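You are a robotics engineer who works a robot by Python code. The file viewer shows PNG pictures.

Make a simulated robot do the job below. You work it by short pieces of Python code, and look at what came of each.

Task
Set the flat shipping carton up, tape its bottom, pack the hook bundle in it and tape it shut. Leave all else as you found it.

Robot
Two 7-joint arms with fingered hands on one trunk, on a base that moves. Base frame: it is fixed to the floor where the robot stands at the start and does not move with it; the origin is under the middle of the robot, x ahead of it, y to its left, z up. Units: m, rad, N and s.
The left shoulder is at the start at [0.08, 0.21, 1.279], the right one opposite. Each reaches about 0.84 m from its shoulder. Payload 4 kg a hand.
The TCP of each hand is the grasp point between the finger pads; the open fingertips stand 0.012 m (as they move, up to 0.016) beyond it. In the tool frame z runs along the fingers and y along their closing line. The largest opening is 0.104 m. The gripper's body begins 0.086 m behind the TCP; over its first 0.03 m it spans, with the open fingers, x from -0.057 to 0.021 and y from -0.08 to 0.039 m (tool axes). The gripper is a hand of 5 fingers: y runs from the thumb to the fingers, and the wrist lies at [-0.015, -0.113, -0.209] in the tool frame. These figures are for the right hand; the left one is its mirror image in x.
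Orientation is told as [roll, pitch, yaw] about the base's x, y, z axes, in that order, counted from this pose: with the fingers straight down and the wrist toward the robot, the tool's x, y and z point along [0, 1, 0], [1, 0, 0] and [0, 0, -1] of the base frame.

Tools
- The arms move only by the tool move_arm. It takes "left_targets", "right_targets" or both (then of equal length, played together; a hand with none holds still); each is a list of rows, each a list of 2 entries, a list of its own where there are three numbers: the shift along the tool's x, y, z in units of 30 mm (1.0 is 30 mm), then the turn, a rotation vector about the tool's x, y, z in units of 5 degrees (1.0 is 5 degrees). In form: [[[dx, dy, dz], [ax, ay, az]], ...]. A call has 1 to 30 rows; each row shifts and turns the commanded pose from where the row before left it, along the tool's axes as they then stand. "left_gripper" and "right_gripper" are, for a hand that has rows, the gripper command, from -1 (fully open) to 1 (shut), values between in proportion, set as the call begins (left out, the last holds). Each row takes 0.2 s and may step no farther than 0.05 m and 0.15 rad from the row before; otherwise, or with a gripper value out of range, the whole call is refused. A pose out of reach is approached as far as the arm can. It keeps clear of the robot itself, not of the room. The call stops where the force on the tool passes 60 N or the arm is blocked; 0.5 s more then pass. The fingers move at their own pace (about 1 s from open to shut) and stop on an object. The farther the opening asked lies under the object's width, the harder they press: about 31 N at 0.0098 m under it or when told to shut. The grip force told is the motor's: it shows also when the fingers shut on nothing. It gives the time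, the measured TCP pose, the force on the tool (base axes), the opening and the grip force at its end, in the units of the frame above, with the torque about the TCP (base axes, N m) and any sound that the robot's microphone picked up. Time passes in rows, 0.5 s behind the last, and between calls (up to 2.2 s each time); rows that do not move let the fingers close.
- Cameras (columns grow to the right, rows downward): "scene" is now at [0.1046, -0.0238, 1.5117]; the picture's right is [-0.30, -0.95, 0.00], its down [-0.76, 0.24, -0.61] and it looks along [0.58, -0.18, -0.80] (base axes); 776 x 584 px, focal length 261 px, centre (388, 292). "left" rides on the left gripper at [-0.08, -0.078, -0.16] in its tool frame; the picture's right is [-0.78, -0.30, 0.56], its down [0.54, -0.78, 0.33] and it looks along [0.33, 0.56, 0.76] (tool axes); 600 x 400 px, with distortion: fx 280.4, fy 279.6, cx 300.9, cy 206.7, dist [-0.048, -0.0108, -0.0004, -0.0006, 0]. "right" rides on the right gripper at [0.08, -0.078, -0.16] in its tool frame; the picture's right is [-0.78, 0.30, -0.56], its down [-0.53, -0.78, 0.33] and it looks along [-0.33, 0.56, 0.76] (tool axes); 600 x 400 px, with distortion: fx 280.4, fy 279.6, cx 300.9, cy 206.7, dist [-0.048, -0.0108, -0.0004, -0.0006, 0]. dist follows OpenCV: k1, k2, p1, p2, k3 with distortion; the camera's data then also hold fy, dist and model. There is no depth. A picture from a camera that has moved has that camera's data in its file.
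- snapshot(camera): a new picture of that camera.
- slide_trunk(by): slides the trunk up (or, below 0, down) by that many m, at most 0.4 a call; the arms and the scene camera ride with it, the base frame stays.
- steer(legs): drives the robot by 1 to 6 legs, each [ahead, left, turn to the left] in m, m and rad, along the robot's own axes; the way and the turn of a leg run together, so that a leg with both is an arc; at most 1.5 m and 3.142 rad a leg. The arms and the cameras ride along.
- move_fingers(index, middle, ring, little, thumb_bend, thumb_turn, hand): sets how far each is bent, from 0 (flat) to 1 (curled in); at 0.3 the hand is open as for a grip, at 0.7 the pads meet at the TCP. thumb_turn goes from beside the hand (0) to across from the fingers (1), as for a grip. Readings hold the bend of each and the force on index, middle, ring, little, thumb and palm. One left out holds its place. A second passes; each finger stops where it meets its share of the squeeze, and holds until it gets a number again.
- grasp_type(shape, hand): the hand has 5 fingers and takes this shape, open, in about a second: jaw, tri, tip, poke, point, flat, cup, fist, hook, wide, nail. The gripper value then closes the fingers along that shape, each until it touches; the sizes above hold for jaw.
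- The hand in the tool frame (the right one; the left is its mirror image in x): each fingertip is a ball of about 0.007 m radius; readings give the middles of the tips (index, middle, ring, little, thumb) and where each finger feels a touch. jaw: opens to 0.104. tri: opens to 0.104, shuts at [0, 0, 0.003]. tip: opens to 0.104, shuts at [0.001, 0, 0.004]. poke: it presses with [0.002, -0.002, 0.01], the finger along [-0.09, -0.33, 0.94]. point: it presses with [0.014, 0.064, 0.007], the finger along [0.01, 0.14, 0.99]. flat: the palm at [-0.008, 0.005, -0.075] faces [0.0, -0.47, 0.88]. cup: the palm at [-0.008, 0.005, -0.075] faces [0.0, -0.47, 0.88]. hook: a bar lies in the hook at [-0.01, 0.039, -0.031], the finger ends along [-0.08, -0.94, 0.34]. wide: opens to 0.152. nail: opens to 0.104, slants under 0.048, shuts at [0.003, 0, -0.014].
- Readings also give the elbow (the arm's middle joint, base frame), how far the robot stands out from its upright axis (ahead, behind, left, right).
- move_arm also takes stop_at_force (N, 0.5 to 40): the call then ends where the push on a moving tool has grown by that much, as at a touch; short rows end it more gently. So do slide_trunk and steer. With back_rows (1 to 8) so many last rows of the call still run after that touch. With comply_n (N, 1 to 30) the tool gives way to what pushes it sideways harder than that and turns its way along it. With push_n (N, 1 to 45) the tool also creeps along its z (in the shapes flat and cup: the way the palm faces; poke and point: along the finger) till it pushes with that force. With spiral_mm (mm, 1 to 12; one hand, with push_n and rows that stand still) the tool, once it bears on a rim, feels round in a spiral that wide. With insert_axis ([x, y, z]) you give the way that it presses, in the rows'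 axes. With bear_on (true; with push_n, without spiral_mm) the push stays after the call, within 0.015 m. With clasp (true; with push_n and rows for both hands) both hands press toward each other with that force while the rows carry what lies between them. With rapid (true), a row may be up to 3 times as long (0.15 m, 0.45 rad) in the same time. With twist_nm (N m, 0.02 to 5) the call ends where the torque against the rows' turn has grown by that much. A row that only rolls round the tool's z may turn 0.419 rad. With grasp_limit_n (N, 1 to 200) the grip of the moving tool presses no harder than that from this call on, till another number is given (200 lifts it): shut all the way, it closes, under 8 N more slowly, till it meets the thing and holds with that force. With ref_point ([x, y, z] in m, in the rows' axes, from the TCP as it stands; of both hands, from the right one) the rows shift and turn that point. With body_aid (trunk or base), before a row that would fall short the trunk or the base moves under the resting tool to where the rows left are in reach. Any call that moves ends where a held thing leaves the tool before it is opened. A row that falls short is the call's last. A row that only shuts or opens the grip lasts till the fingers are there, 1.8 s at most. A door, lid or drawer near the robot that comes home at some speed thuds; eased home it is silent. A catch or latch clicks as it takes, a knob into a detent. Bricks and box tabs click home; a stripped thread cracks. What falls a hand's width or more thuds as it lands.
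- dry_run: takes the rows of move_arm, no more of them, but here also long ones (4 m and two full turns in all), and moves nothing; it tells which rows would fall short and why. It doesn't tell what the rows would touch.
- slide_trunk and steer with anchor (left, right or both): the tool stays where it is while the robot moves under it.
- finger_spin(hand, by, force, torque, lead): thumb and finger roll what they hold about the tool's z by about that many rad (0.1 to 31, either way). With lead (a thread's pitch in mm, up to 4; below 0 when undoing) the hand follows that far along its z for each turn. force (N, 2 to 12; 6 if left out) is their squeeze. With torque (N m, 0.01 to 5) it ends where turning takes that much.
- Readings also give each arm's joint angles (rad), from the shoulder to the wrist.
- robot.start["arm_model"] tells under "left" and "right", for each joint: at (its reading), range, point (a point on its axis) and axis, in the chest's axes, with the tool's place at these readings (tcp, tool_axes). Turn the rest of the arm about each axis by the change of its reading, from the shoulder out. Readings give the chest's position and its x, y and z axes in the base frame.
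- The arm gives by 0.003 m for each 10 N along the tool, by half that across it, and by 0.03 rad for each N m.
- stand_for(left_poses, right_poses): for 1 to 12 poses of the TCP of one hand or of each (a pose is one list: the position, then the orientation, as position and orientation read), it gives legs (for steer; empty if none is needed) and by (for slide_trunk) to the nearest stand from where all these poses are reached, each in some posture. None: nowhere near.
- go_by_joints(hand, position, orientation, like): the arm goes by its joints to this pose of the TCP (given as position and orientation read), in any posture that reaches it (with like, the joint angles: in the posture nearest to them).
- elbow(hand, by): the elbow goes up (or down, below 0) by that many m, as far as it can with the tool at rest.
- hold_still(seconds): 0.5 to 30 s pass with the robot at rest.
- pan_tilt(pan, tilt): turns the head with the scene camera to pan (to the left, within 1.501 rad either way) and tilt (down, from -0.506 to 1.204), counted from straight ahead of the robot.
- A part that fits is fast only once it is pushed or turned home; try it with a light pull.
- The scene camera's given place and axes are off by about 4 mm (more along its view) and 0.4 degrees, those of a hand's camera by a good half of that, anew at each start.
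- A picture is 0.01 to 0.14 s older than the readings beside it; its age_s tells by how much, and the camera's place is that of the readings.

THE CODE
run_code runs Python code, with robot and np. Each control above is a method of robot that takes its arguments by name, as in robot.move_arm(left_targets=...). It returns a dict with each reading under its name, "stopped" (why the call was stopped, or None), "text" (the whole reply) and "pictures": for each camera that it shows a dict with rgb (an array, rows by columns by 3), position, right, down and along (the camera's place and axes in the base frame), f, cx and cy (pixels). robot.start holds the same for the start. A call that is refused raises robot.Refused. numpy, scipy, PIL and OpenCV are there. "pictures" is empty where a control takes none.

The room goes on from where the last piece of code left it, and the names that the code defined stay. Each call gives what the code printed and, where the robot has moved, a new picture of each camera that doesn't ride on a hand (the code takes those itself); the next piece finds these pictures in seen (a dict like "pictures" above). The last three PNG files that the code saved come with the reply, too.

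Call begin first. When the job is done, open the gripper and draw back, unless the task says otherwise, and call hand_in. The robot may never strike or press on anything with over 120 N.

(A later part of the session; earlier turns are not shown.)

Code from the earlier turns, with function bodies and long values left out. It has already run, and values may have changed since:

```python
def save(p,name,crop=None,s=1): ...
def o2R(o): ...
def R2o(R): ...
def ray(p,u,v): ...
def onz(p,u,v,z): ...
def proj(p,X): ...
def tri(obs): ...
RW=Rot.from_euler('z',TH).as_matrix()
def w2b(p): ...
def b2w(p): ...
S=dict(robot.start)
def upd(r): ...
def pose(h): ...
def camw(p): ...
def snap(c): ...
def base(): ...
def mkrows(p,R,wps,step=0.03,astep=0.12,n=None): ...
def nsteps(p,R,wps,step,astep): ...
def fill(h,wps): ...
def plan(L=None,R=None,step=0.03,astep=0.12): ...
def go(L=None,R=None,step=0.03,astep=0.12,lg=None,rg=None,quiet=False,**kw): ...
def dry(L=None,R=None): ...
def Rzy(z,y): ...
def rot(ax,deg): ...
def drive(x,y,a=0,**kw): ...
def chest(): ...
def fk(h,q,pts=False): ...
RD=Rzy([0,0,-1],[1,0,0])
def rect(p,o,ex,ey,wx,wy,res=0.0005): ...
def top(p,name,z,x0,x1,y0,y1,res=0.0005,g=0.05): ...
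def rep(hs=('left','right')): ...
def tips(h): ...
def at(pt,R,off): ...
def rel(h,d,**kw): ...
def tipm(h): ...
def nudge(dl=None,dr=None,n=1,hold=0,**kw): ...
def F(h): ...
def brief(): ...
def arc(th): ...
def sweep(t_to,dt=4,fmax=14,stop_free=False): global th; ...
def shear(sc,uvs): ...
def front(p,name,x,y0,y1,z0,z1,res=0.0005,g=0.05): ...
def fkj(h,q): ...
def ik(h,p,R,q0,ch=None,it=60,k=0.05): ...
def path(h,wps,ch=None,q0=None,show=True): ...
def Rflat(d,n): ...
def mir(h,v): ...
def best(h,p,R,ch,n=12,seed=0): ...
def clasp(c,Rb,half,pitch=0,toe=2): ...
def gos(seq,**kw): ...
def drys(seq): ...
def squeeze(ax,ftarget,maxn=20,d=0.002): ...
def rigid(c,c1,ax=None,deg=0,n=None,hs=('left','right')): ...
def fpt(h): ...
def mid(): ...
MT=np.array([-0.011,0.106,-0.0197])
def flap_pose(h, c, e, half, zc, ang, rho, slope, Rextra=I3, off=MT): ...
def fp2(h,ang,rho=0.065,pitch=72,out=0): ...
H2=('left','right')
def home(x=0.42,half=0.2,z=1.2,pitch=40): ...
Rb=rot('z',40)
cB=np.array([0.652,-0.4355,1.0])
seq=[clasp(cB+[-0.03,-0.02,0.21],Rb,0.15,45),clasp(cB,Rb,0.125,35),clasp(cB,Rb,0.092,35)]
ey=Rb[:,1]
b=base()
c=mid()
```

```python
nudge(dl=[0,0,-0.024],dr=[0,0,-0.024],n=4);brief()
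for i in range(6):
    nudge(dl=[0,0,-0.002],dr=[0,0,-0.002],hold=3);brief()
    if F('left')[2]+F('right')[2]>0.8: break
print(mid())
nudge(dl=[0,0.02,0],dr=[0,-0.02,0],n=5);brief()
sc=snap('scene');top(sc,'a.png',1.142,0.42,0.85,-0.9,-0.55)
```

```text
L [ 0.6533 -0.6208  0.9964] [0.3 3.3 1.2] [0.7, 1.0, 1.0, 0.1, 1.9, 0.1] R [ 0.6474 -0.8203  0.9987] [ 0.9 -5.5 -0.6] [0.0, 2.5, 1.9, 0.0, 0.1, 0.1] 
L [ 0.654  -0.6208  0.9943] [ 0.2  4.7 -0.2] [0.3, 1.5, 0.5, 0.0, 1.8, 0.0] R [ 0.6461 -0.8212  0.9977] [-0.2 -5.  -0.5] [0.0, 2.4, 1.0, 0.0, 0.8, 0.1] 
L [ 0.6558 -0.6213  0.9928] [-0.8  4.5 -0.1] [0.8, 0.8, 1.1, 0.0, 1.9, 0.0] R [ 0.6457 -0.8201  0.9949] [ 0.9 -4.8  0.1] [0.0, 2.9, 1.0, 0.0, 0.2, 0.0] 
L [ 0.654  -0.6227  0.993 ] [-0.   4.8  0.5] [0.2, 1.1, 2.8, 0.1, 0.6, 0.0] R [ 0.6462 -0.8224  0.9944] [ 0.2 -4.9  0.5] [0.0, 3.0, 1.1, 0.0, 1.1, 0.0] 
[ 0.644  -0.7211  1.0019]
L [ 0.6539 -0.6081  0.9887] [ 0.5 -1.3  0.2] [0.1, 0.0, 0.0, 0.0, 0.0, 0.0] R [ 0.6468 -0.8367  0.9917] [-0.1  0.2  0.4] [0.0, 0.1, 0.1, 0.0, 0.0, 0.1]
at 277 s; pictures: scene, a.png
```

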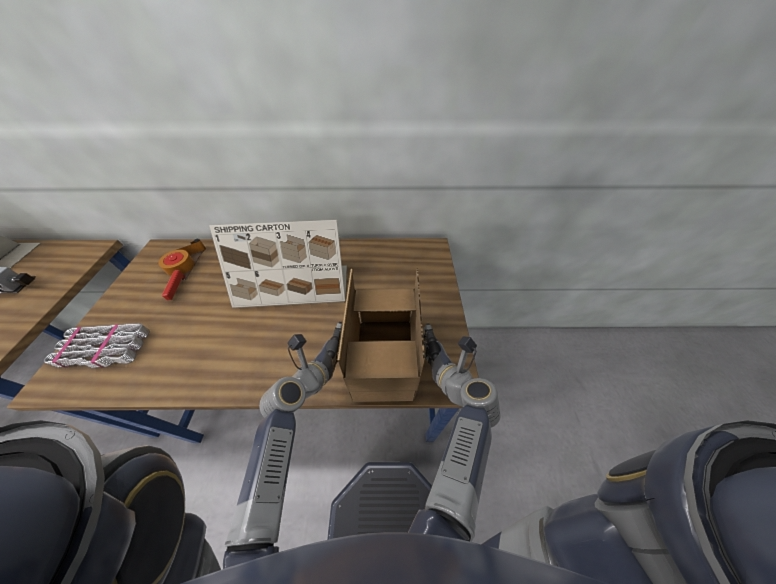

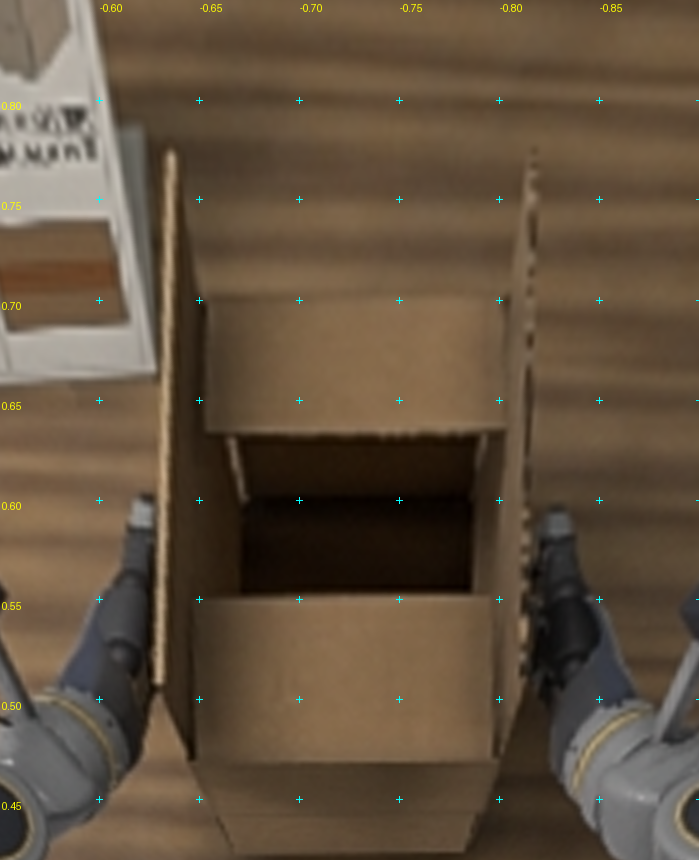

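```python
cB=np.array([0.642,-0.724,0]);Rb=rot('z',-1.2);ex,ey=Rb[:,0],Rb[:,1]
ZC=1.052
def fp3(h,ang,rho=0.068,pitch=68,out=0,lean=15):
    sg=1 if h=='left' else -1; e=ey*sg
    t=np.radians(ang); d=-e*np.sin(t)+np.array([0,0,np.cos(t)]); n=e*np.cos(t)+np.array([0,0,np.sin(t)])
    pt=np.array([cB[0],cB[1],ZC])+e*(0.09+out)+d*rho+n*0.009+ex*0.008
    R=Rb@rot('x',-sg*lean)@rot('y',pitch)@Rflat([1,0,0],[0,-sg,0])
    return at(pt,R,mir(h,MT))
nudge(dl=[0,0.015,0],dr=[0,-0.015,0],n=1)
upd(robot.elbow(hand='right',by=-0.08));rep('right')
gos({h:fp3(h,0,out=0.03) for h in H2},step=0.02);gos({h:fp3(h,0,out=0.008) for h in H2},quiet=True)
for a in(0,10,20,30,45,60,72,82,88):
    gos({h:fp3(h,a) for h in H2},quiet=True,step=0.006);print(a,end=' ');brief()
    if max(np.linalg.norm(F(h)) for h in H2)>12:break
sc=snap('scene');save(sc,'a.png',(260,230,510,430),4)
```

```text
right p [ 0.5875 -0.7872  1.0473] y [ 0.73 -0.45 -0.52] z [ 0.37  0.89 -0.25] F [-0.1  0.2 -0.6] T [-0.03  0.02  0.02] w 0.0 g 0.1 ff [0.1, 0.0, 0.1, 0.0, 0.0, 0.1] q [ 1.21 -0.65 -0.7   1.83  0.68 -1.01  0.35] elb [ 0.16 -0.77  1.2 ]
  | right hand out of reach, approached as far as the arm can: row 1
left p [ 0.6201 -0.6412  1.1775] y [ 0.45  0.28 -0.85] z [ 0.2  -0.96 -0.22] F [ 0.3  0.5 -0.1] T [-0.01  0.02  0.04] w 0.0 g 0.0 ff [0.0, 0.1, 0.0, 0.0, 0.0, 0.0] q [ 0.28  0.17 -0.1   1.99  0.74 -1.67  1.56] elb [ 0.28 -0.52  1.13]
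right p [ 0.6151 -0.8013  1.1583] y [ 0.49 -0.33 -0.81] z [ 0.25  0.94 -0.23] F [-0.6  0.2 -0.7] T [-0.01 -0.   -0.02] w 0.0 g 0.2 ff [0.1, 0.0, 0.1, 0.0, 0.0, 0.0] q [ 1.84 -0.37 -1.56  2.03  0.4  -1.66  1.24] elb [ 0.26 -0.83  1.15]
  | right hand out of reach, approached as far as the arm can: row 7 (row 7: joint 1 at its end (1 is at the shoulder); short by 0.02 m and 0.07 rad)
0 L [ 0.6529 -0.6035  1.1067] [ 0.3  0.1 -0.4] [0.1, 0.0, 0.0, 0.1, 0.1, 0.0] R [ 0.6489 -0.8549  1.0761] [ 0.4 -0.6  1.1] [0.0, 0.1, 0.1, 0.0, 0.0, 0.0] 
10 L [ 0.6514 -0.608   1.1084] [ 0.1 -0.1  1.1] [0.1, 0.0, 0.0, 0.0, 0.0, 0.1] R [ 0.6474 -0.8525  1.0781] [-0.1  0.4  1.1] [0.1, 0.0, 0.0, 0.0, 0.1, 0.0] 
20 L [ 0.6519 -0.611   1.1096] [-0.3 -0.4 -0.2] [0.0, 0.0, 0.0, 0.1, 0.1, 0.0] R [ 0.6478 -0.8518  1.0778] [-0.2  0.3 -0.4] [0.0, 0.0, 0.1, 0.0, 0.0, 0.0] 
30 L [ 0.6509 -0.6138  1.1114] [-0.2  0.9  0. ] [0.0, 0.0, 0.0, 0.0, 0.0, 0.0] R [ 0.6476 -0.8507  1.0777] [0.8 0.1 0.3] [0.0, 0.1, 0.0, 0.1, 0.0, 0.0] 
45 L [ 0.6511 -0.6184  1.1114] [ 0.7 -0.2 -0.3] [0.0, 0.0, 0.0, 0.0, 0.0, 0.0] R [ 0.6457 -0.8473  1.0793] [ 0.4 -0.6  0. ] [0.0, 0.1, 0.0, 0.1, 0.0, 0.0] 
60 L [ 0.6511 -0.6342  1.1095] [0.4 1.9 0.8] [0.1, 1.1, 0.7, 0.0, 0.1, 0.0] R [ 0.6432 -0.8353  1.0768] [-0.9 -1.4 -0.2] [0.0, 0.4, 0.7, 0.1, 0.0, 0.0] 
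72 L [ 0.6537 -0.6392  1.1026] [-2.3 49.1 24.6] [2.4, 20.4, 21.4, 10.8, 0.0, 0.0] R [ 0.6422 -0.8072  1.0851] [ -3.8 -47.8  -6.3] [2.8, 16.0, 15.3, 9.7, 0.1, 0.1]
at 289 s; pictures: scene, a.png
```

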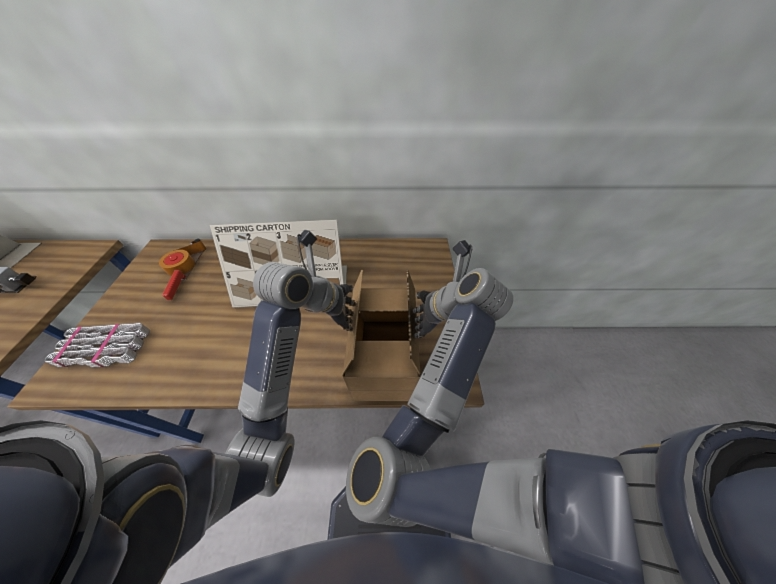

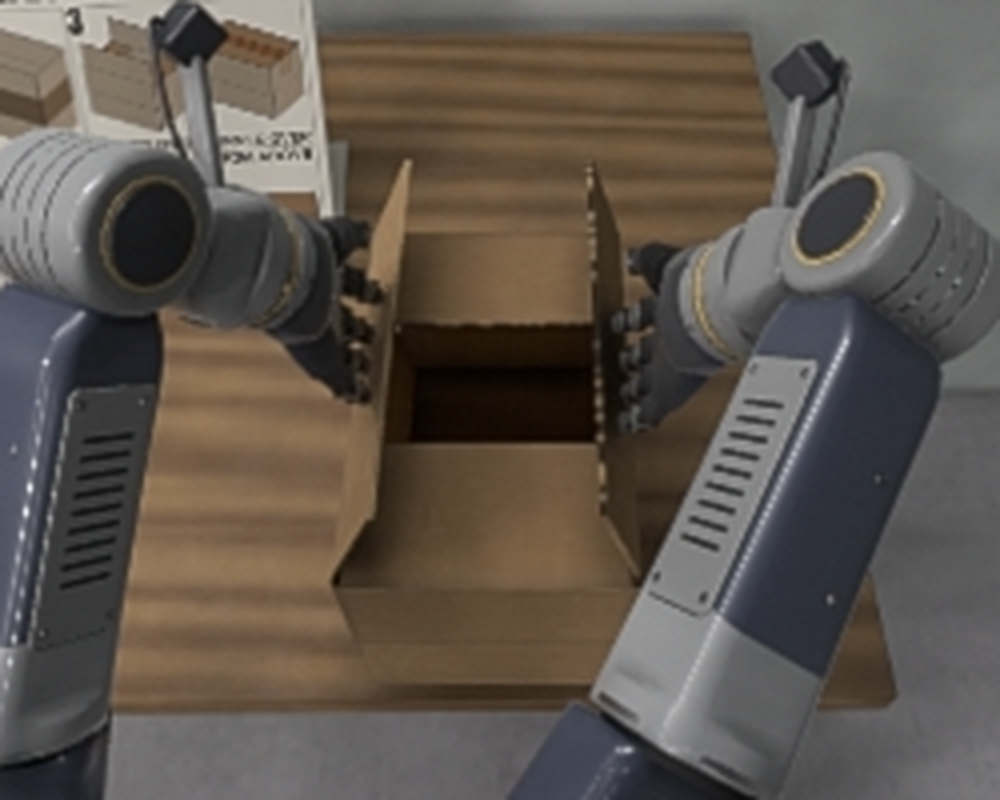

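```python
print(S['text'][-600:])
nudge(dl=[0,0.05,0.0],dr=[0,-0.05,0],n=8);brief();rep()
sc=snap('scene');save(sc,'a.png',(260,230,510,430),4)
l5=snap('left');r5=snap('right');save(l5,'l.png',s=1.5);save(r5,'r.png',s=1.5)
```

```text
.0238], [-0.0344, 0.1041, -0.0299], [-0.0564, 0.0783, -0.0375], -]
right_joint angles: [1.888, -0.813, -1.688, 1.939, -0.195, -1.759, 1.234]
right_elbow: [0.0969, -0.7822, 1.2238]
left joints allow a turn about the tool's z of: [4.363, -1.396]
right joints allow a turn about the tool's z of: [0.0, -2.094]
trunk travel left (down, up): [-0.806, 0.034]
robot x, y, heading: [-0.026, -0.7512, -0.261]
stands out: [0.525, 0.27, 0.279, 0.297]
chest position: [-0.0268, -0.7526, 1.43]
chest axes: [[0.9655, -0.2604, 0.0009], [0.2604, 0.9655, -0.0003], [-0.0008, 0.0005, 1.0]]
head pan, tilt: [0.0, 0.899]
L [ 0.6528 -0.6364  1.1026] [-1.6 51.2 24. ] [0.0, 23.2, 23.3, 10.1, 0.0, 0.0] R [ 0.6418 -0.8068  1.0878] [ -1.9 -50.5  -5.6] [1.7, 15.8, 16.8, 11.7, 0.0, 0.0] 
left p [ 0.6354 -0.7019  1.1833] y [ 0.33  0.42 -0.85] z [ 0.22 -0.9  -0.37] F [-1.6 51.2 24. ] T [ 6.01 -0.07  0.09] w 0.096 g 0.0 ff [0.0, 23.2, 23.3, 10.1, 0.0, 0.0] q [ 0.08  0.34 -0.24  1.95  0.5  -1.74  1.93] elb [ 0.33 -0.51  1.14]
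right p [ 0.6261 -0.744   1.1707] y [ 0.3  -0.4  -0.86] z [ 0.23  0.91 -0.34] F [ -1.9 -50.5  -5.6] T [-4.01  0.09  0.08] w 0.0959 g 0.1 ff [1.7, 15.8, 16.8, 11.7, 0.0, 0.0] q [ 1.88 -0.83 -1.67  1.95 -0.22 -1.76  1.2 ] elb [ 0.3  -0.73  1.23]
  | left_touch: [-, [0.0111, 0.1083, -0.0199], [0.034, 0.1019, -0.0254], [0.0558, 0.0746, -0.0329], -]
  | right_touch: [[0.011, 0.0946, -0.0171], [-0.0105, 0.1095, -0.0204], [-0.0323, 0.1013, -0.0245], [-0.0562, 0.0753, -0.0317], -]
  | right hand out of reach, approached as far as the arm can: row 1 (row 1: joint 1 at its end (1 is at the shoulder); short by 0.004 m and 0.0 rad)
at 289 s; pictures: scene, a.png, l.png, r.png
```

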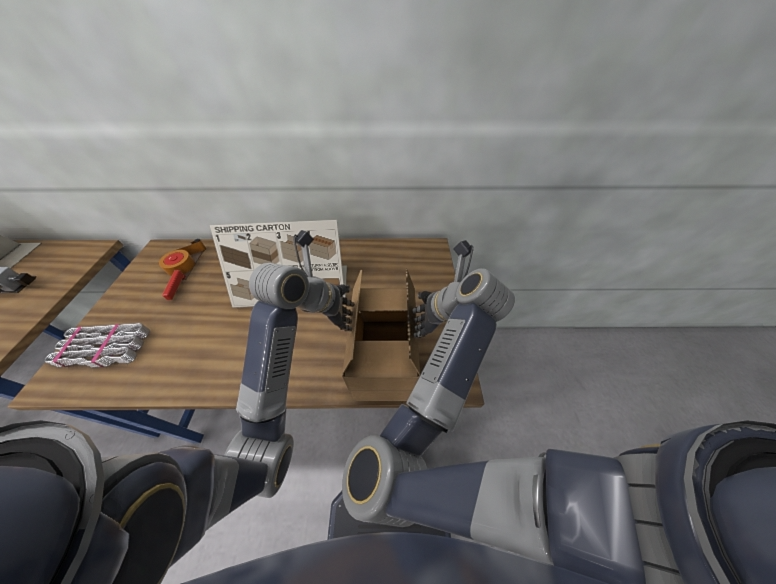

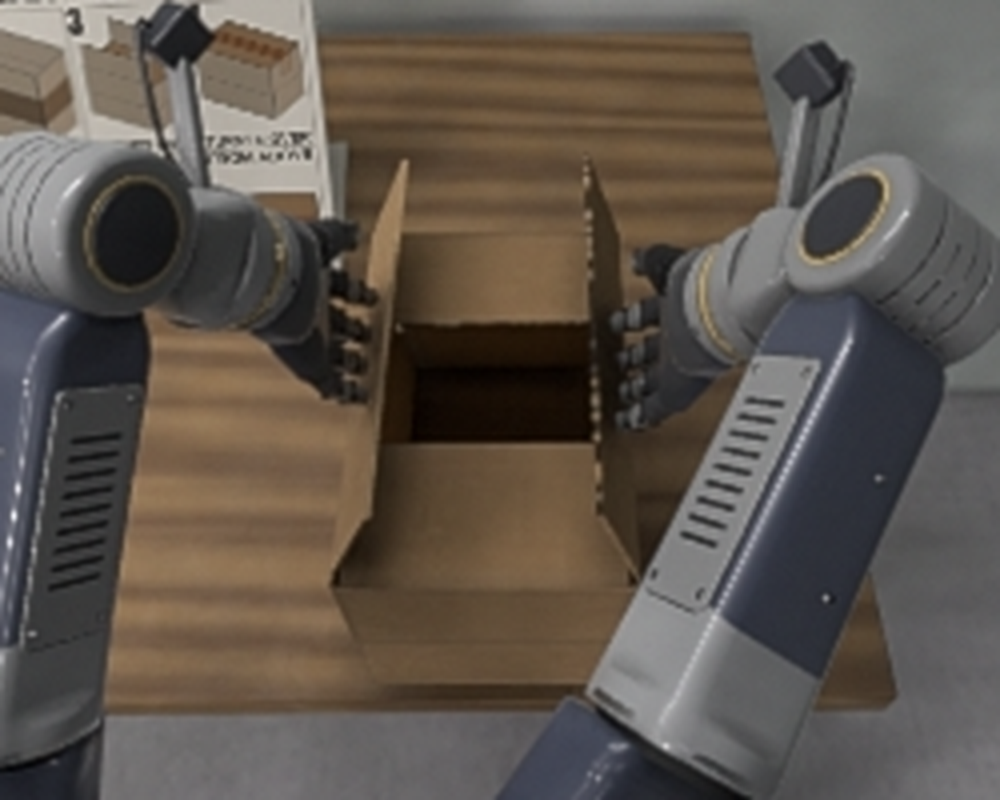

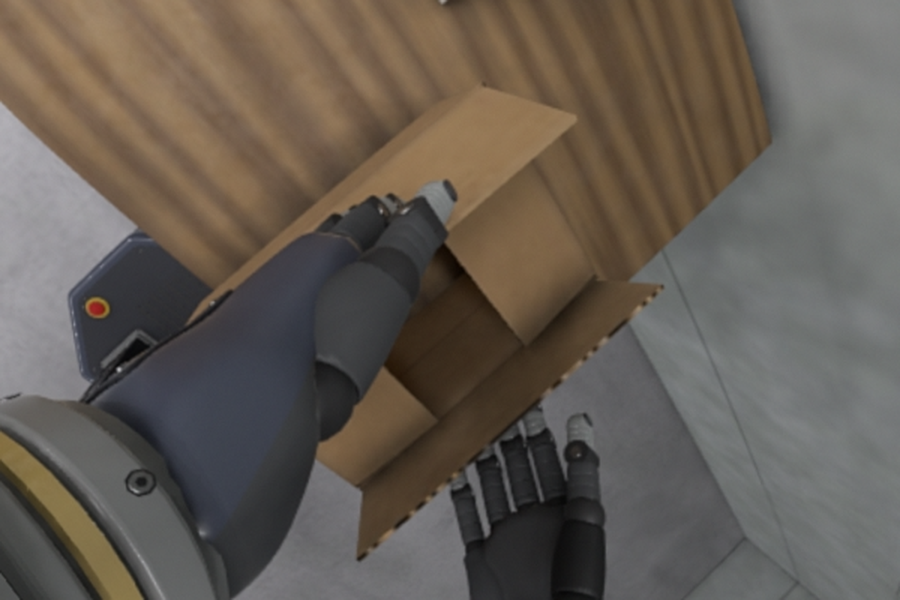

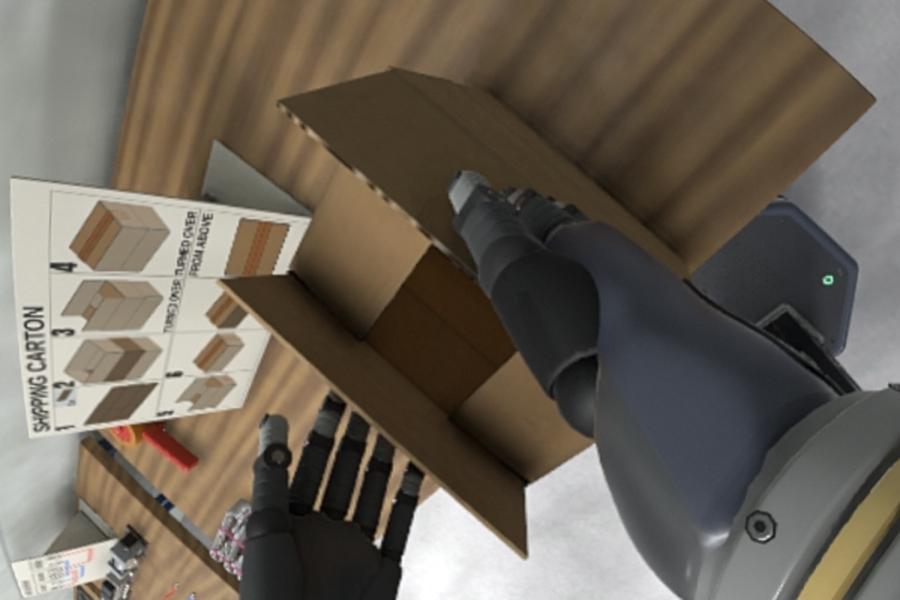

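```python
def dryn(h,d,n=6):
    p,R=pose(h); r=robot.dry_run(**{h+'_targets':[[(R.T@np.array(d,float)/n/0.03).tolist(),[0,0,0]]]*n}); print(d,r['text'].split('\n')[0][:200])
for d in([0,-0.05,0],[-0.01,-0.05,0],[-0.025,-0.05,0],[-0.05,-0.05,0],[-0.02,-0.05,0.02],[-0.02,-0.05,-0.02],[0,-0.05,-0.03],[0,-0.05,0.03]): dryn('right',d)
```

```text
[0, -0.05, 0] right hand would fall short: row 1, 2, 3, 4, 5, 6 (row 1: joint 1 at its end (1 is at the shoulder); short by 0.008 m and 0.0 rad; another posture of the arm reaches the last pose; with body_aid the r
[-0.01, -0.05, 0] right hand would fall short: row 1, 2, 3, 4, 5, 6 (row 1: joint 1 at its end (1 is at the shoulder); short by 0.007 m and 0.0 rad; another posture of the arm reaches the last pose; with body_aid the r
[-0.025, -0.05, 0] right hand would fall short: row 1, 2, 4, 5, 6 (row 1: joint 1 at its end (1 is at the shoulder); short by 0.005 m and 0.0 rad; another posture of the arm reaches the last pose; with body_aid the robo
[-0.05, -0.05, 0] every row is in reach
[-0.02, -0.05, 0.02] right hand would fall short: row 1, 2, 3, 4, 5, 6 (row 1: joint 1 at its end (1 is at the shoulder); short by 0.008 m and 0.0 rad; another posture of the arm reaches the last pose; with body_aid the r
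[-0.02, -0.05, -0.02] right hand would fall short: row 2, 4 (row 2: joint 1 at its end (1 is at the shoulder); short by 0.01 m and 0.0 rad; another posture of the arm reaches the last pose; with body_aid the robot looks fo
[0, -0.05, -0.03] right hand would fall short: row 1, 2, 3, 4, 5, 6 (row 1: joint 1 at its end (1 is at the shoulder); short by 0.008 m and 0.0 rad; another posture of the arm reaches the last pose; with body_aid the r
[0, -0.05, 0.03] right hand would fall short: row 1, 2, 3, 4, 5, 6 (row 1: joint 1 at its end (1 is at the shoulder); short by 0.009 m and 0.0 rad; another posture of the arm reaches the last pose; with body_aid the r
at 289 s; pictures: scene
```

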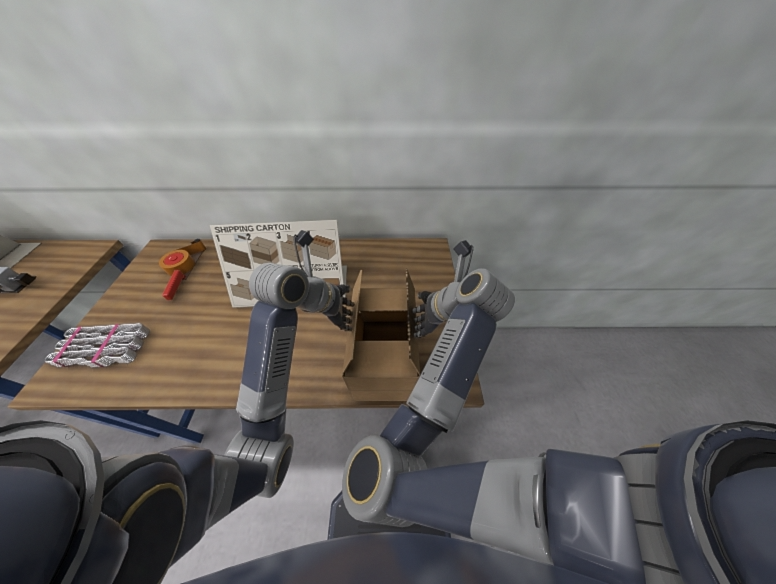

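```python
WR=np.array([-0.015,-0.113,-0.209])
def swing(h,deg,d):
    p,R=pose(h);w=p+R@mir(h,WR);G=rot('x',deg);return (w+np.array(d)+G@(p-w),G@R)
wl=swing('left',10,[-0.008,0,0.008]);wr=swing('right',-10,[-0.008,0,0.008])
rows=plan(wl,wr,0.03,0.025)
r=robot.dry_run(**{h+'_targets':v for h,v in rows.items()});print(r['text'][:300])
if 'every row' in r['text']:
    go(L=wl,R=wr,astep=0.025);brief()
```

```text
every row is in reach
left fingertips at the last pose, as now bent (base frame): [[0.474, -0.795, 1.089], [0.46, -0.787, 1.068], [0.438, -0.779, 1.069], [0.406, -0.774, 1.085], [0.487, -0.791, 1.141]]
right fingertips at the last pose, as now bent (base frame): [[0.434, -0.939, 1.092], [0.417, -0.9
left p [ 0.6301 -0.6926  1.1672] y [ 0.37  0.47 -0.8 ] z [ 0.19 -0.88 -0.43] F [ 3.9 21.2 24.4] T [ 2.92 -0.6  -0.04] w 0.0 g 0.1 ff [0.0, 11.0, 17.4, 0.0, 0.0, 0.1] q [ 0.1   0.29 -0.26  1.97  0.43 -1.73  1.83] elb [ 0.32 -0.51  1.14]
right p [ 0.6228 -0.7527  1.1558] y [ 0.33 -0.46 -0.82] z [ 0.21  0.88 -0.41] F [  1.  -20.4  -2.6] T [-1.56 -0.1  -0.14] w 0.0 g 0.0 ff [0.0, 9.9, 9.0, 0.0, 0.0, 0.0] q [ 1.86 -0.8  -1.67  1.96 -0.26 -1.73  1.16] elb [ 0.29 -0.73  1.22]
  | left_touch: [-, [0.0119, 0.0981, -0.0084], [0.0325, 0.0897, -0.0131], -, -]
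  | right_touch: [-, [-0.0113, 0.0997, -0.0077], [-0.0335, 0.0894, -0.0138], -, -]
L [ 0.6525 -0.6337  1.0945] [ 3.9 21.2 24.4] [0.0, 11.0, 17.4, 0.0, 0.0, 0.1] R [ 0.6403 -0.8128  1.0801] [  1.  -20.4  -2.6] [0.0, 9.9, 9.0, 0.0, 0.0, 0.0]
at 291 s; pictures: scene
```

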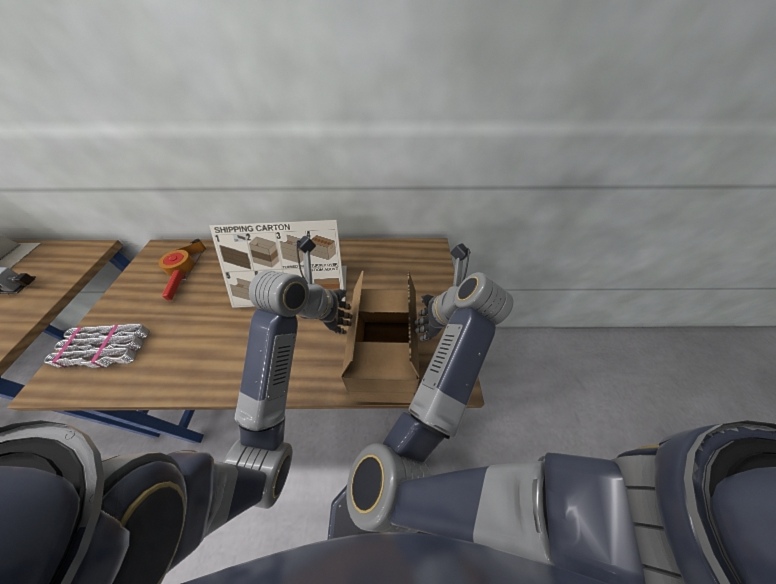

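```python
def safe(L=None,R=None,**kw):
    rows=plan(L,R,kw.get('step',0.03),kw.get('astep',0.12))
    N=len(next(iter(rows.values())))
    if N>30: rows=plan(L,R,0.06,0.24)
    r=robot.dry_run(**{h+'_targets':v for h,v in rows.items()})
    if 'every row is in reach' in r['text'] and 'fall short' not in r['text']:
        return go(L=L,R=R,**kw)
    print('NOT RUN:',r['text'][:500]); return None
safe(L=swing('left',11,[-0.008,0,0.02]),R=swing('right',-11,[-0.008,0,0.006]),astep=0.025);brief()
sc=snap('scene');save(sc,'a.png',(260,230,510,430),4)
```

```text
left p [ 0.6169 -0.6709  1.1521] y [ 0.35  0.54 -0.77] z [ 0.15 -0.84 -0.52] F [0.2 0.1 0.7] T [ 0.   -0.01 -0.02] w 0.0 g 0.0 ff [0.0, 0.0, 0.0, 0.0, 0.0, 0.1] q [ 0.13  0.28 -0.26  1.98  0.39 -1.82  1.76] elb [ 0.31 -0.51  1.14]
right p [ 0.6132 -0.773   1.1422] y [ 0.34 -0.56 -0.76] z [ 0.2   0.83 -0.52] F [-0.3 -0.1 -0.6] T [0.01 0.   0.  ] w 0.0 g 0.0 ff [0.1, 0.0, 0.0, 0.1, 0.1, 0.1] q [ 1.83 -0.74 -1.69  1.99 -0.32 -1.74  1.13] elb [ 0.28 -0.75  1.21]
L [ 0.6382 -0.601   1.0832] [0.2 0.1 0.7] [0.0, 0.0, 0.0, 0.0, 0.0, 0.1] R [ 0.6328 -0.8476  1.0738] [-0.3 -0.1 -0.6] [0.1, 0.0, 0.0, 0.1, 0.1, 0.1]
at 294 s; pictures: scene, a.png
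```

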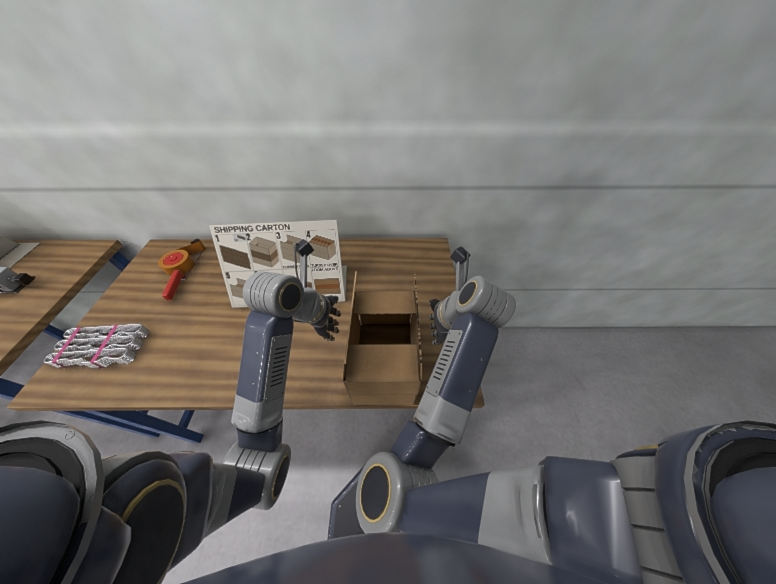

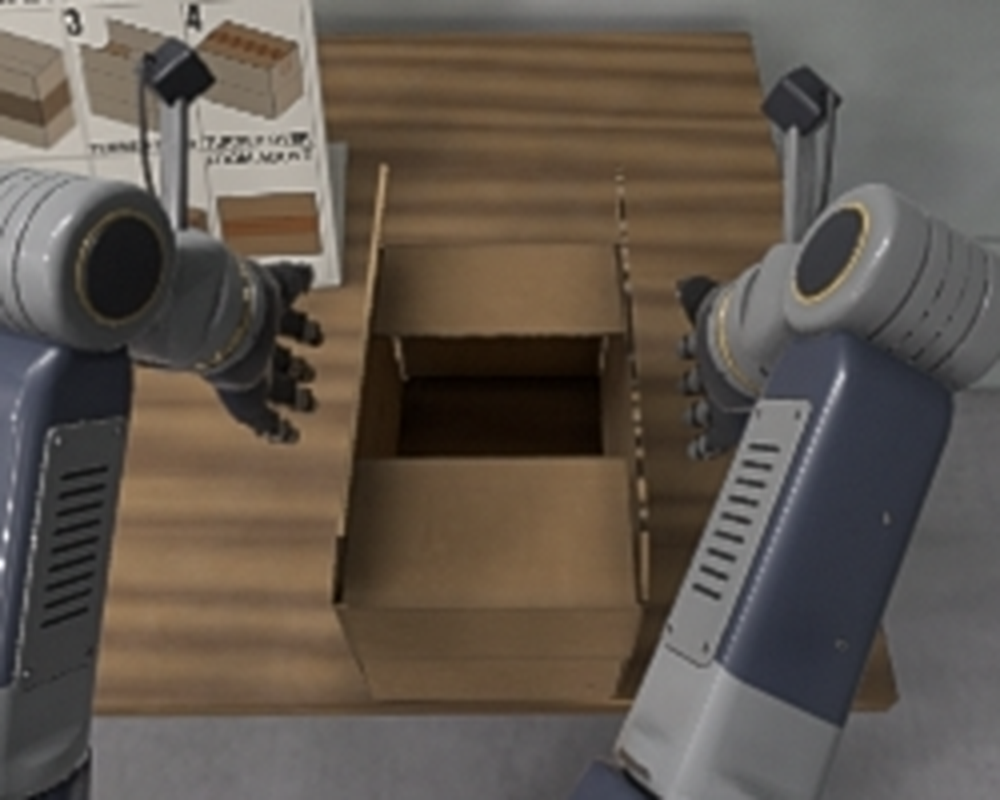

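```python
class Halt(Exception): pass
def check(r):
    t=r['text']
    if 'out of reach' in t or 'fell short' in t:
        rep(); raise Halt('fell short')
def go(L=None,R=None,step=0.03,astep=0.12,lg=None,rg=None,quiet=False,**kw):
    rows=plan(L,R,step,astep); N=len(next(iter(rows.values())))
    for i in range(0,N,30):
        a={h+'_targets':v[i:i+30] for h,v in rows.items()}
        if lg is not None: a['left_gripper']=lg
        if rg is not None: a['right_gripper']=rg
        r=upd(robot.move_arm(**a,**kw)); check(r)
        if r['stopped']: break
    if not quiet or r['stopped']: rep(list(rows))
    if r['stopped'] and 'stop_at_force' not in kw: raise Halt('stopped')
    return r
_n=nudge
def nudge(*a,**k):
    r=_n(*a,**k);check(r);return r
def inc(A,B,step=0.008,astep=0.05,hold=0,**kw):
    # relative move from nominal poses A to nominal poses B (dicts by hand)
    n=max(nsteps(*A[h],[B[h]],step,astep)[0] for h in A)
    r=upd(robot.move_arm(**{h+'_targets':mkrows(*A[h],[B[h]],n=[n])+[[[0,0,0],[0,0,0]]]*hold for h in A},**kw));check(r)
    if r['stopped'] and 'stop_at_force' not in kw: rep(); raise Halt('stopped')
    return r
def joints(h,p,R,like):
    r=upd(robot.go_by_joints(hand=h,position=w2b(p).tolist(),orientation=R2o(RW@R).tolist(),like=[float(x) for x in like]));rep(h);return r
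b=base();drive(b[0]-0.3,b[1],0)
hm=home(0.45,0.2,1.17,50)
q,e,P=ik('right',*hm['right'],[0.3,0.3,-0.3,2.0,0.6,-1.5,1.6]);print(q,e,P[3])
joints('right',*hm['right'],q)
go(L=hm['left'])
```

```text
base [-0.1314 -0.7325 -0.005 ] None
[ 0.723   0.1422 -0.393   2.2677  0.7297 -1.7847  1.472 ] 1.2719202621569003e-16 [-0.0399 -0.9642  1.1327]
right p [ 0.278  -0.8764  1.2276] y [ 0.58 -0.44 -0.69] z [ 0.28  0.9  -0.33] F [ 0.5 -0.1 -0.1] T [-0.03 -0.01 -0.02] w 0.0 g 0.1 ff [0.0, 0.0, 0.0, 0.0, 0.1, 0.1] q [ 1.57  1.18 -1.74  2.28  1.12 -0.88  2.13] elb [-0.07 -1.22  1.32]
left p [ 0.2789 -0.5917  1.228 ] y [ 0.58  0.44 -0.69] z [ 0.28 -0.9  -0.34] F [-0.5  0.5  0. ] T [-0.03  0.01 -0.01] w 0.0 g 0.0 ff [0.0, 0.0, 0.0, 0.1, 0.0, 0.0] q [ 0.39  0.13 -0.03  2.28  0.71 -1.83  1.44] elb [-0.03 -0.52  1.13]
at 303 s; pictures: scene
```

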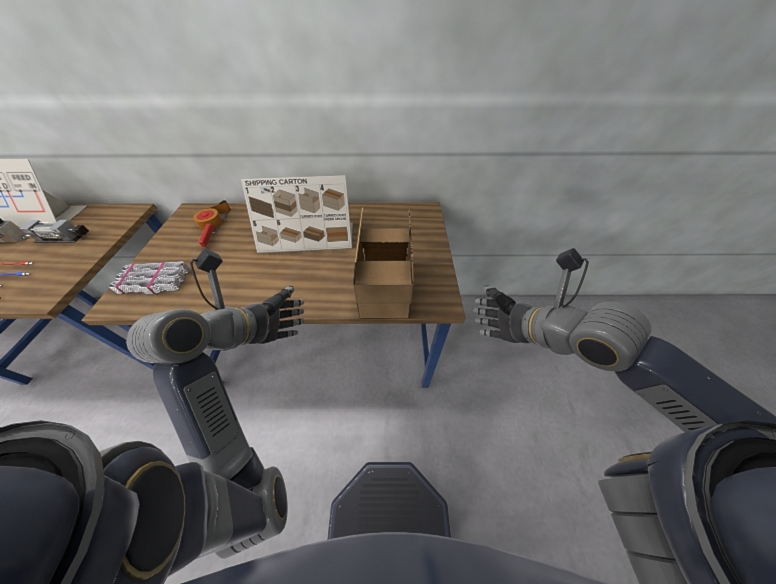

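```python
upd(robot.elbow(hand='right',by=-0.1));rep('right')
upd(robot.grasp_type(shape='jaw',hand='left'))
go(L=([0.36,-0.66,1.2],RD),R=home(0.4,0.3,1.15,40)['right'],lg=0.95)
drive(0.13,-0.724,0)
print(S['left_fingertips'])
sc=snap('scene');top(sc,'a.png',1.142,0.42,0.85,-0.9,-0.55)
l5=snap('left');save(l5,'l.png',s=1.5)
```

```text
right p [ 0.2783 -0.876   1.2281] y [ 0.58 -0.44 -0.69] z [ 0.29  0.9  -0.33] F [-0.9 -0.1  0.4] T [-0.01  0.02  0.  ] w 0.0 g 0.1 ff [0.0, 0.0, 0.0, 0.1, 0.1, 0.0] q [ 1.6   0.83 -1.6   2.28  1.06 -1.19  1.94] elb [-0.08 -1.16  1.23]
left p [ 0.3593 -0.659   1.2013] y [ 1.  0. -0.] z [-0. -0. -1.] F [ 0.6 -0.5 -0.8] T [ 0.01 -0.01  0.  ] w 0.0102 g 0.1 ff [0.0, 0.1, 0.1, 0.0, 0.1, 0.0] q [ 0.16  0.68 -0.69  1.89  0.1  -1.86  0.59] elb [ 0.12 -0.48  1.19]
right p [ 0.2181 -0.9755  1.2017] y [ 0.68 -0.44 -0.58] z [ 0.34  0.9  -0.28] F [ 0.6 -0.3 -1.2] T [ 0.    0.   -0.01] w 0.0 g 0.1 ff [0.0, 0.0, 0.0, 0.0, 0.1, 0.1] q [ 1.12 -0.06 -0.12  2.21  1.04 -1.9   0.85] elb [-0.07 -0.91  1.13]
base [ 0.1325 -0.7279 -0.004 ] None
[[-0.0057, 0.0086, 0.0039], [0.011, 0.0078, 0.0039], [0.0263, 0.0095, 0.0007], [0.0431, 0.0113, -0.0118], [0.0005, -0.009, 0.0032]]
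at 313 s; pictures: scene, a.png, l.png
```

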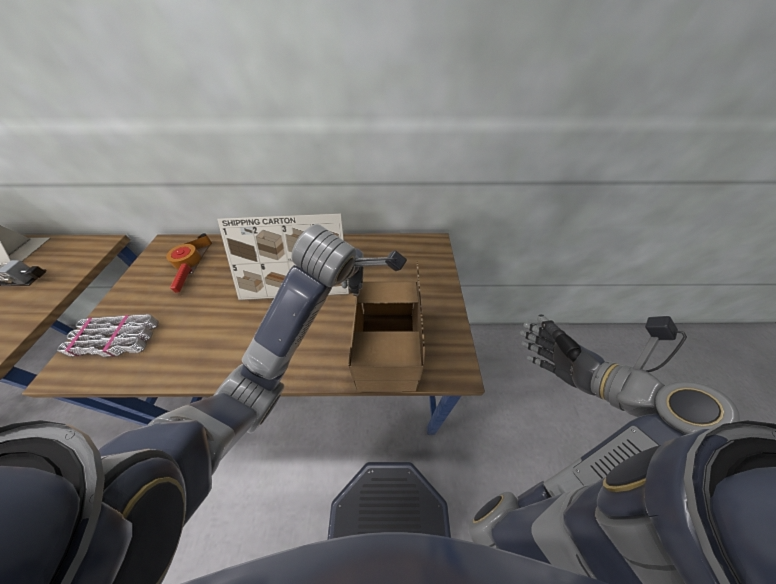

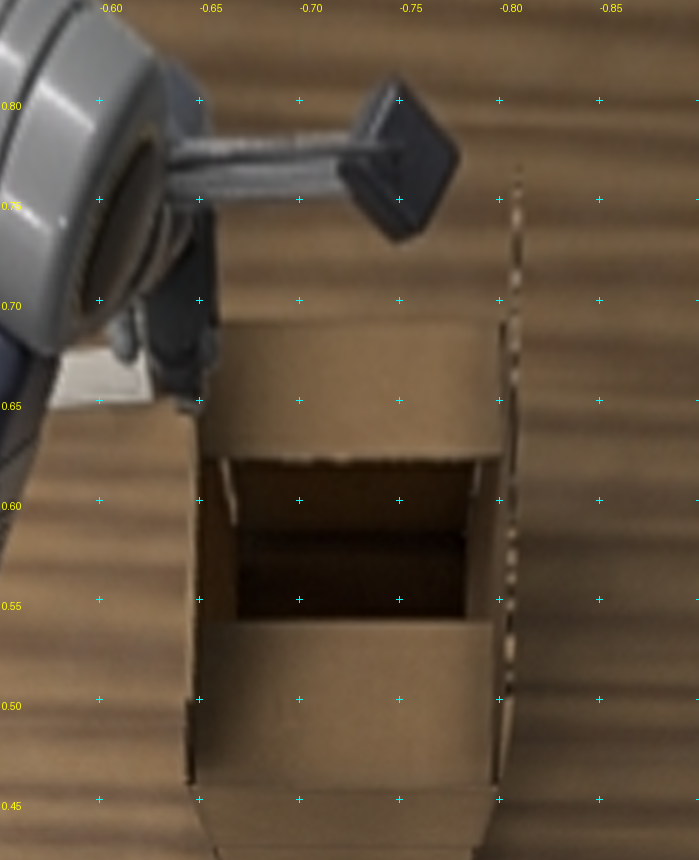

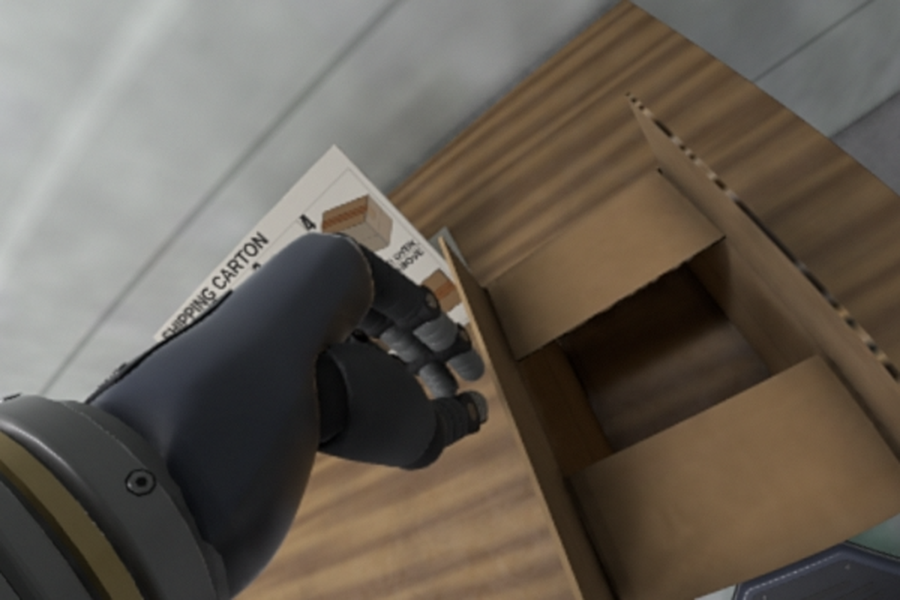

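```python
def tp(p,u,v,z,x1,y1,res=0.0005):
    uv=proj(p,[x1-v*res,y1-u*res,z])[0];return (p,uv[0],uv[1])
for n,a,b in(('far tip R',(502,457),(723,238)),('far hinge R',(503,322),(660,172)),('near tip R',(493,623),(818,355)),('near tip L',(200,622),(568,476)),('long R far',(519,168),(627,94))):
    print(n,tri([tp(sc,*a,1.142,0.85,-0.55),(l5,b[0]/1.5,b[1]/1.5)]))
```

```text
far tip R (array([ 0.6858, -0.8121,  1.0525]), [0.0021, 0.0021])
far hinge R (array([ 0.7719, -0.8141,  1.0431]), [0.0024, 0.0024])
near tip R (array([ 0.5875, -0.8068,  1.0558]), [0.0015, 0.0015])
near tip L (array([ 0.5865, -0.6373,  1.0605]), [0.0011, 0.0011])
long R far (array([ 0.7899, -0.8133,  1.1182]), [0.0001, 0.0001])
at 313 s; pictures: none, as the robot has not moved
```

```python
ZC=1.047
def pressflap(h,hinge,e,R,off,angs,rho=0.065,fmax=8):
    def P(ang):
        t=np.radians(ang); d=-e*np.sin(t)+np.array([0,0,np.cos(t)]); n=e*np.cos(t)+np.array([0,0,np.sin(t)])
        return {h:at(np.array(hinge)+d*rho+n*0.0085,R,off)}
    k='L' if h=='left' else 'R'
    go(**{k:P(angs[0])[h]},step=0.015,quiet=True);go(**{k:P(angs[0])[h]},quiet=True)
    for a0,a1 in zip(angs[:-1],angs[1:]):
        inc(P(a0),P(a1),step=0.005,hold=1); p,Rr=pose(h)
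        print(a1,(p+Rr@off).round(3),F(h).round(1),S[h+'_finger forces'])
        if np.linalg.norm(F(h))>fmax: raise Halt('force')
safe(L=([0.57,-0.735,1.17],RD))
pressflap('left',[0.498,-0.735,ZC],np.array([-1.,0,0]),RD,np.array([0,-0.009,0.003]),[68,80,90,100,110,120,128,120,110,102,96,90,84,75])
sc=snap('scene');save(sc,'a.png',(260,230,510,430),4)
```

```text
left p [ 0.5712 -0.7364  1.1722] y [ 1.  0. -0.] z [-0. -0. -1.] F [ 0.1 -0.4  0. ] T [ 0.01 -0.04 -0.01] w 0.0017 g 0.0 ff [0.1, 0.0, 0.0, 0.1, 0.0, 0.0] q [-0.08  0.62 -0.79  1.88 -0.06 -1.89  0.84] elb [ 0.37 -0.52  1.18]
80 [ 0.559 -0.734  1.067] [0.3 0.5 0.9] [0.5, 0.0, 0.0, 0.0, 0.0, 0.1]
90 [ 0.561 -0.734  1.055] [-0.5  0.1  0.8] [0.0, 0.0, 0.1, 0.0, 1.2, 0.0]
100 [ 0.563 -0.733  1.045] [ 0.1 -0.7  1.8] [0.0, 0.1, 0.0, 0.0, 1.6, 0.0]
110 [ 0.562 -0.733  1.033] [-0.2  0.3  3. ] [0.1, 0.1, 0.1, 0.0, 2.3, 0.0]
120 [ 0.559 -0.734  1.023] [-0.6 -0.2  2.9] [0.0, 0.0, 0.1, 0.0, 2.5, 0.0]
128 [ 0.554 -0.734  1.015] [ 1.1 -0.1  3.3] [0.0, 0.1, 0.1, 0.1, 3.3, 0.0]
120 [ 0.559 -0.734  1.022] [ 1.  -0.3  1.7] [0.0, 0.0, 0.0, 0.0, 1.9, 0.1]
110 [ 0.562 -0.733  1.033] [0.3 0.4 0.9] [0.0, 0.1, 0.0, 0.1, 1.1, 0.0]
102 [ 0.562 -0.734  1.042] [ 0.4 -0.3  0.4] [0.1, 0.0, 0.0, 0.0, 0.5, 0.0]
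96 [ 0.562 -0.735  1.047] [ 1.3 -0.5  1.4] [0.0, 0.1, 0.0, 0.1, 0.4, 0.1]
90 [ 0.562 -0.735  1.056] [ 1.2 -0.1 -0.3] [0.0, 0.1, 0.0, 0.0, 0.0, 0.1]
84 [ 0.561 -0.734  1.062] [-0.1  0.9  0.8] [0.1, 0.0, 0.1, 0.0, 0.1, 0.0]
75 [ 0.557 -0.734  1.072] [-0.3 -0.3  0.1] [0.0, 0.0, 0.1, 0.1, 0.0, 0.1]
at 329 s; pictures: scene, a.png
```

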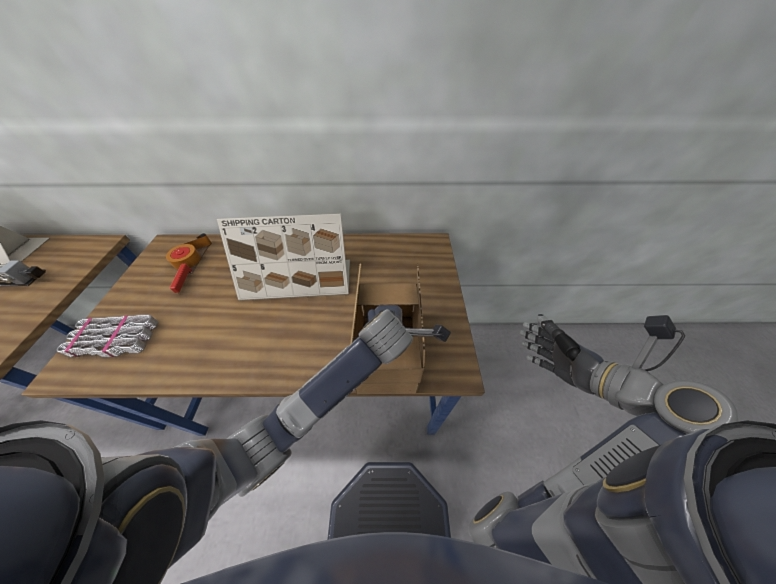

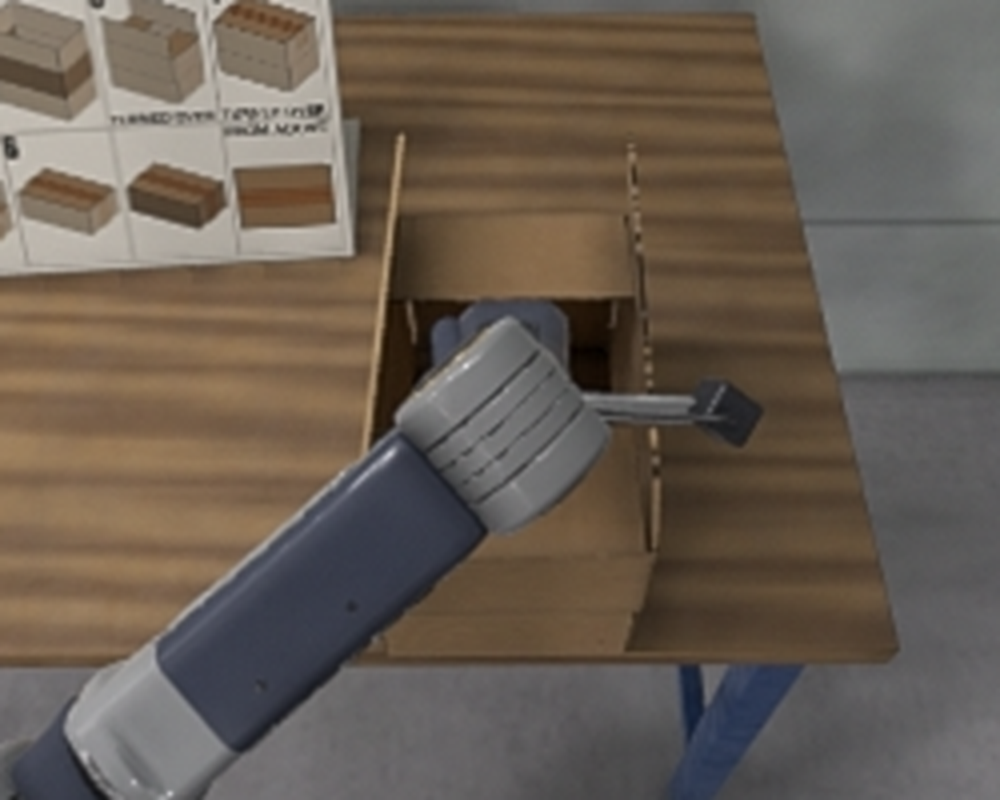

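```python
Rt=rot('x',-8)@RD
safe(L=[([0.57,-0.735,1.1],Rt),([0.7,-0.735,1.1],Rt)])
pressflap('left',[0.767,-0.73,ZC],np.array([1.,0,0]),Rt,np.array([0.003,0.007,0.004]),[66,80,90,100,110,120,129,120,110,102,96,90,84,75])
safe(L=[([0.68,-0.73,1.2],Rt),([0.58,-0.66,1.2],RD)])
sc=snap('scene');top(sc,'a.png',1.142,0.42,0.85,-0.9,-0.55)
l5=snap('left');save(l5,'l.png',s=1.5)
```

```text
left p [ 0.7002 -0.7378  1.1014] y [ 1. -0.  0.] z [ 0.   -0.14 -0.99] F [-0.1 -0.4  0.1] T [0.01 0.01 0.01] w 0.0021 g 0.1 ff [0.1, 0.0, 0.0, 0.0, 0.0, 0.1] q [ 0.03  0.68 -0.74  1.41  0.12 -1.35  0.77] elb [ 0.39 -0.49  1.19]
80 [ 0.705 -0.73   1.067] [-0.6 -0.4  0. ] [0.1, 0.0, 0.0, 0.0, 0.6, 0.1]
90 [ 0.702 -0.73   1.055] [1.1 0.1 1.1] [0.0, 1.1, 0.1, 0.1, 0.0, 0.1]
100 [ 0.703 -0.729  1.044] [-0.5  0.8  2. ] [0.3, 1.5, 0.1, 0.0, 0.1, 0.0]
110 [ 0.702 -0.731  1.034] [-0.1  0.8  1.8] [0.1, 2.1, 0.0, 0.1, 0.0, 0.0]
120 [ 0.707 -0.731  1.024] [-0.8 -0.   5.4] [0.1, 4.3, 0.1, 0.0, 0.1, 0.0]
129 [ 0.71  -0.731  1.015] [-2.4  1.1  6.1] [0.0, 5.9, 0.0, 0.1, 0.0, 0.0]
120 [ 0.706 -0.73   1.022] [-1.1 -0.3  3.1] [0.0, 2.6, 0.0, 0.0, 0.0, 0.0]
110 [ 0.703 -0.73   1.031] [-1.5  0.3  0.9] [0.0, 1.5, 0.0, 0.0, 0.0, 0.0]
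102 [ 0.701 -0.73   1.039] [-0.7  0.   0. ] [0.1, 0.6, 0.0, 0.0, 0.0, 0.0]
96 [ 0.701 -0.73   1.047] [0.2 1.  0.4] [0.0, 0.3, 0.0, 0.0, 0.0, 0.1]
90 [ 0.701 -0.73   1.054] [-0.3  0.  -0.6] [0.0, 0.1, 0.0, 0.1, 0.0, 0.0]
84 [ 0.703 -0.729  1.061] [-0.1  0.3  0.8] [0.1, 0.0, 0.0, 0.1, 0.0, 0.0]
75 [ 0.707 -0.731  1.071] [-0.2 -0.6 -0.1] [0.1, 0.0, 0.1, 0.0, 0.0, 0.1]
left p [ 0.5792 -0.6594  1.1979] y [ 1.  0. -0.] z [ 0.   -0.01 -1.  ] F [-0.2 -0.8  0.2] T [-0.    0.01  0.01] w 0.0033 g 0.0 ff [0.0, 0.1, 0.0, 0.0, 0.0, 0.1] q [ 0.19  0.62 -0.8   2.03  0.08 -1.93  0.68] elb [ 0.37 -0.47  1.18]
at 347 s; pictures: scene, a.png, l.png
```

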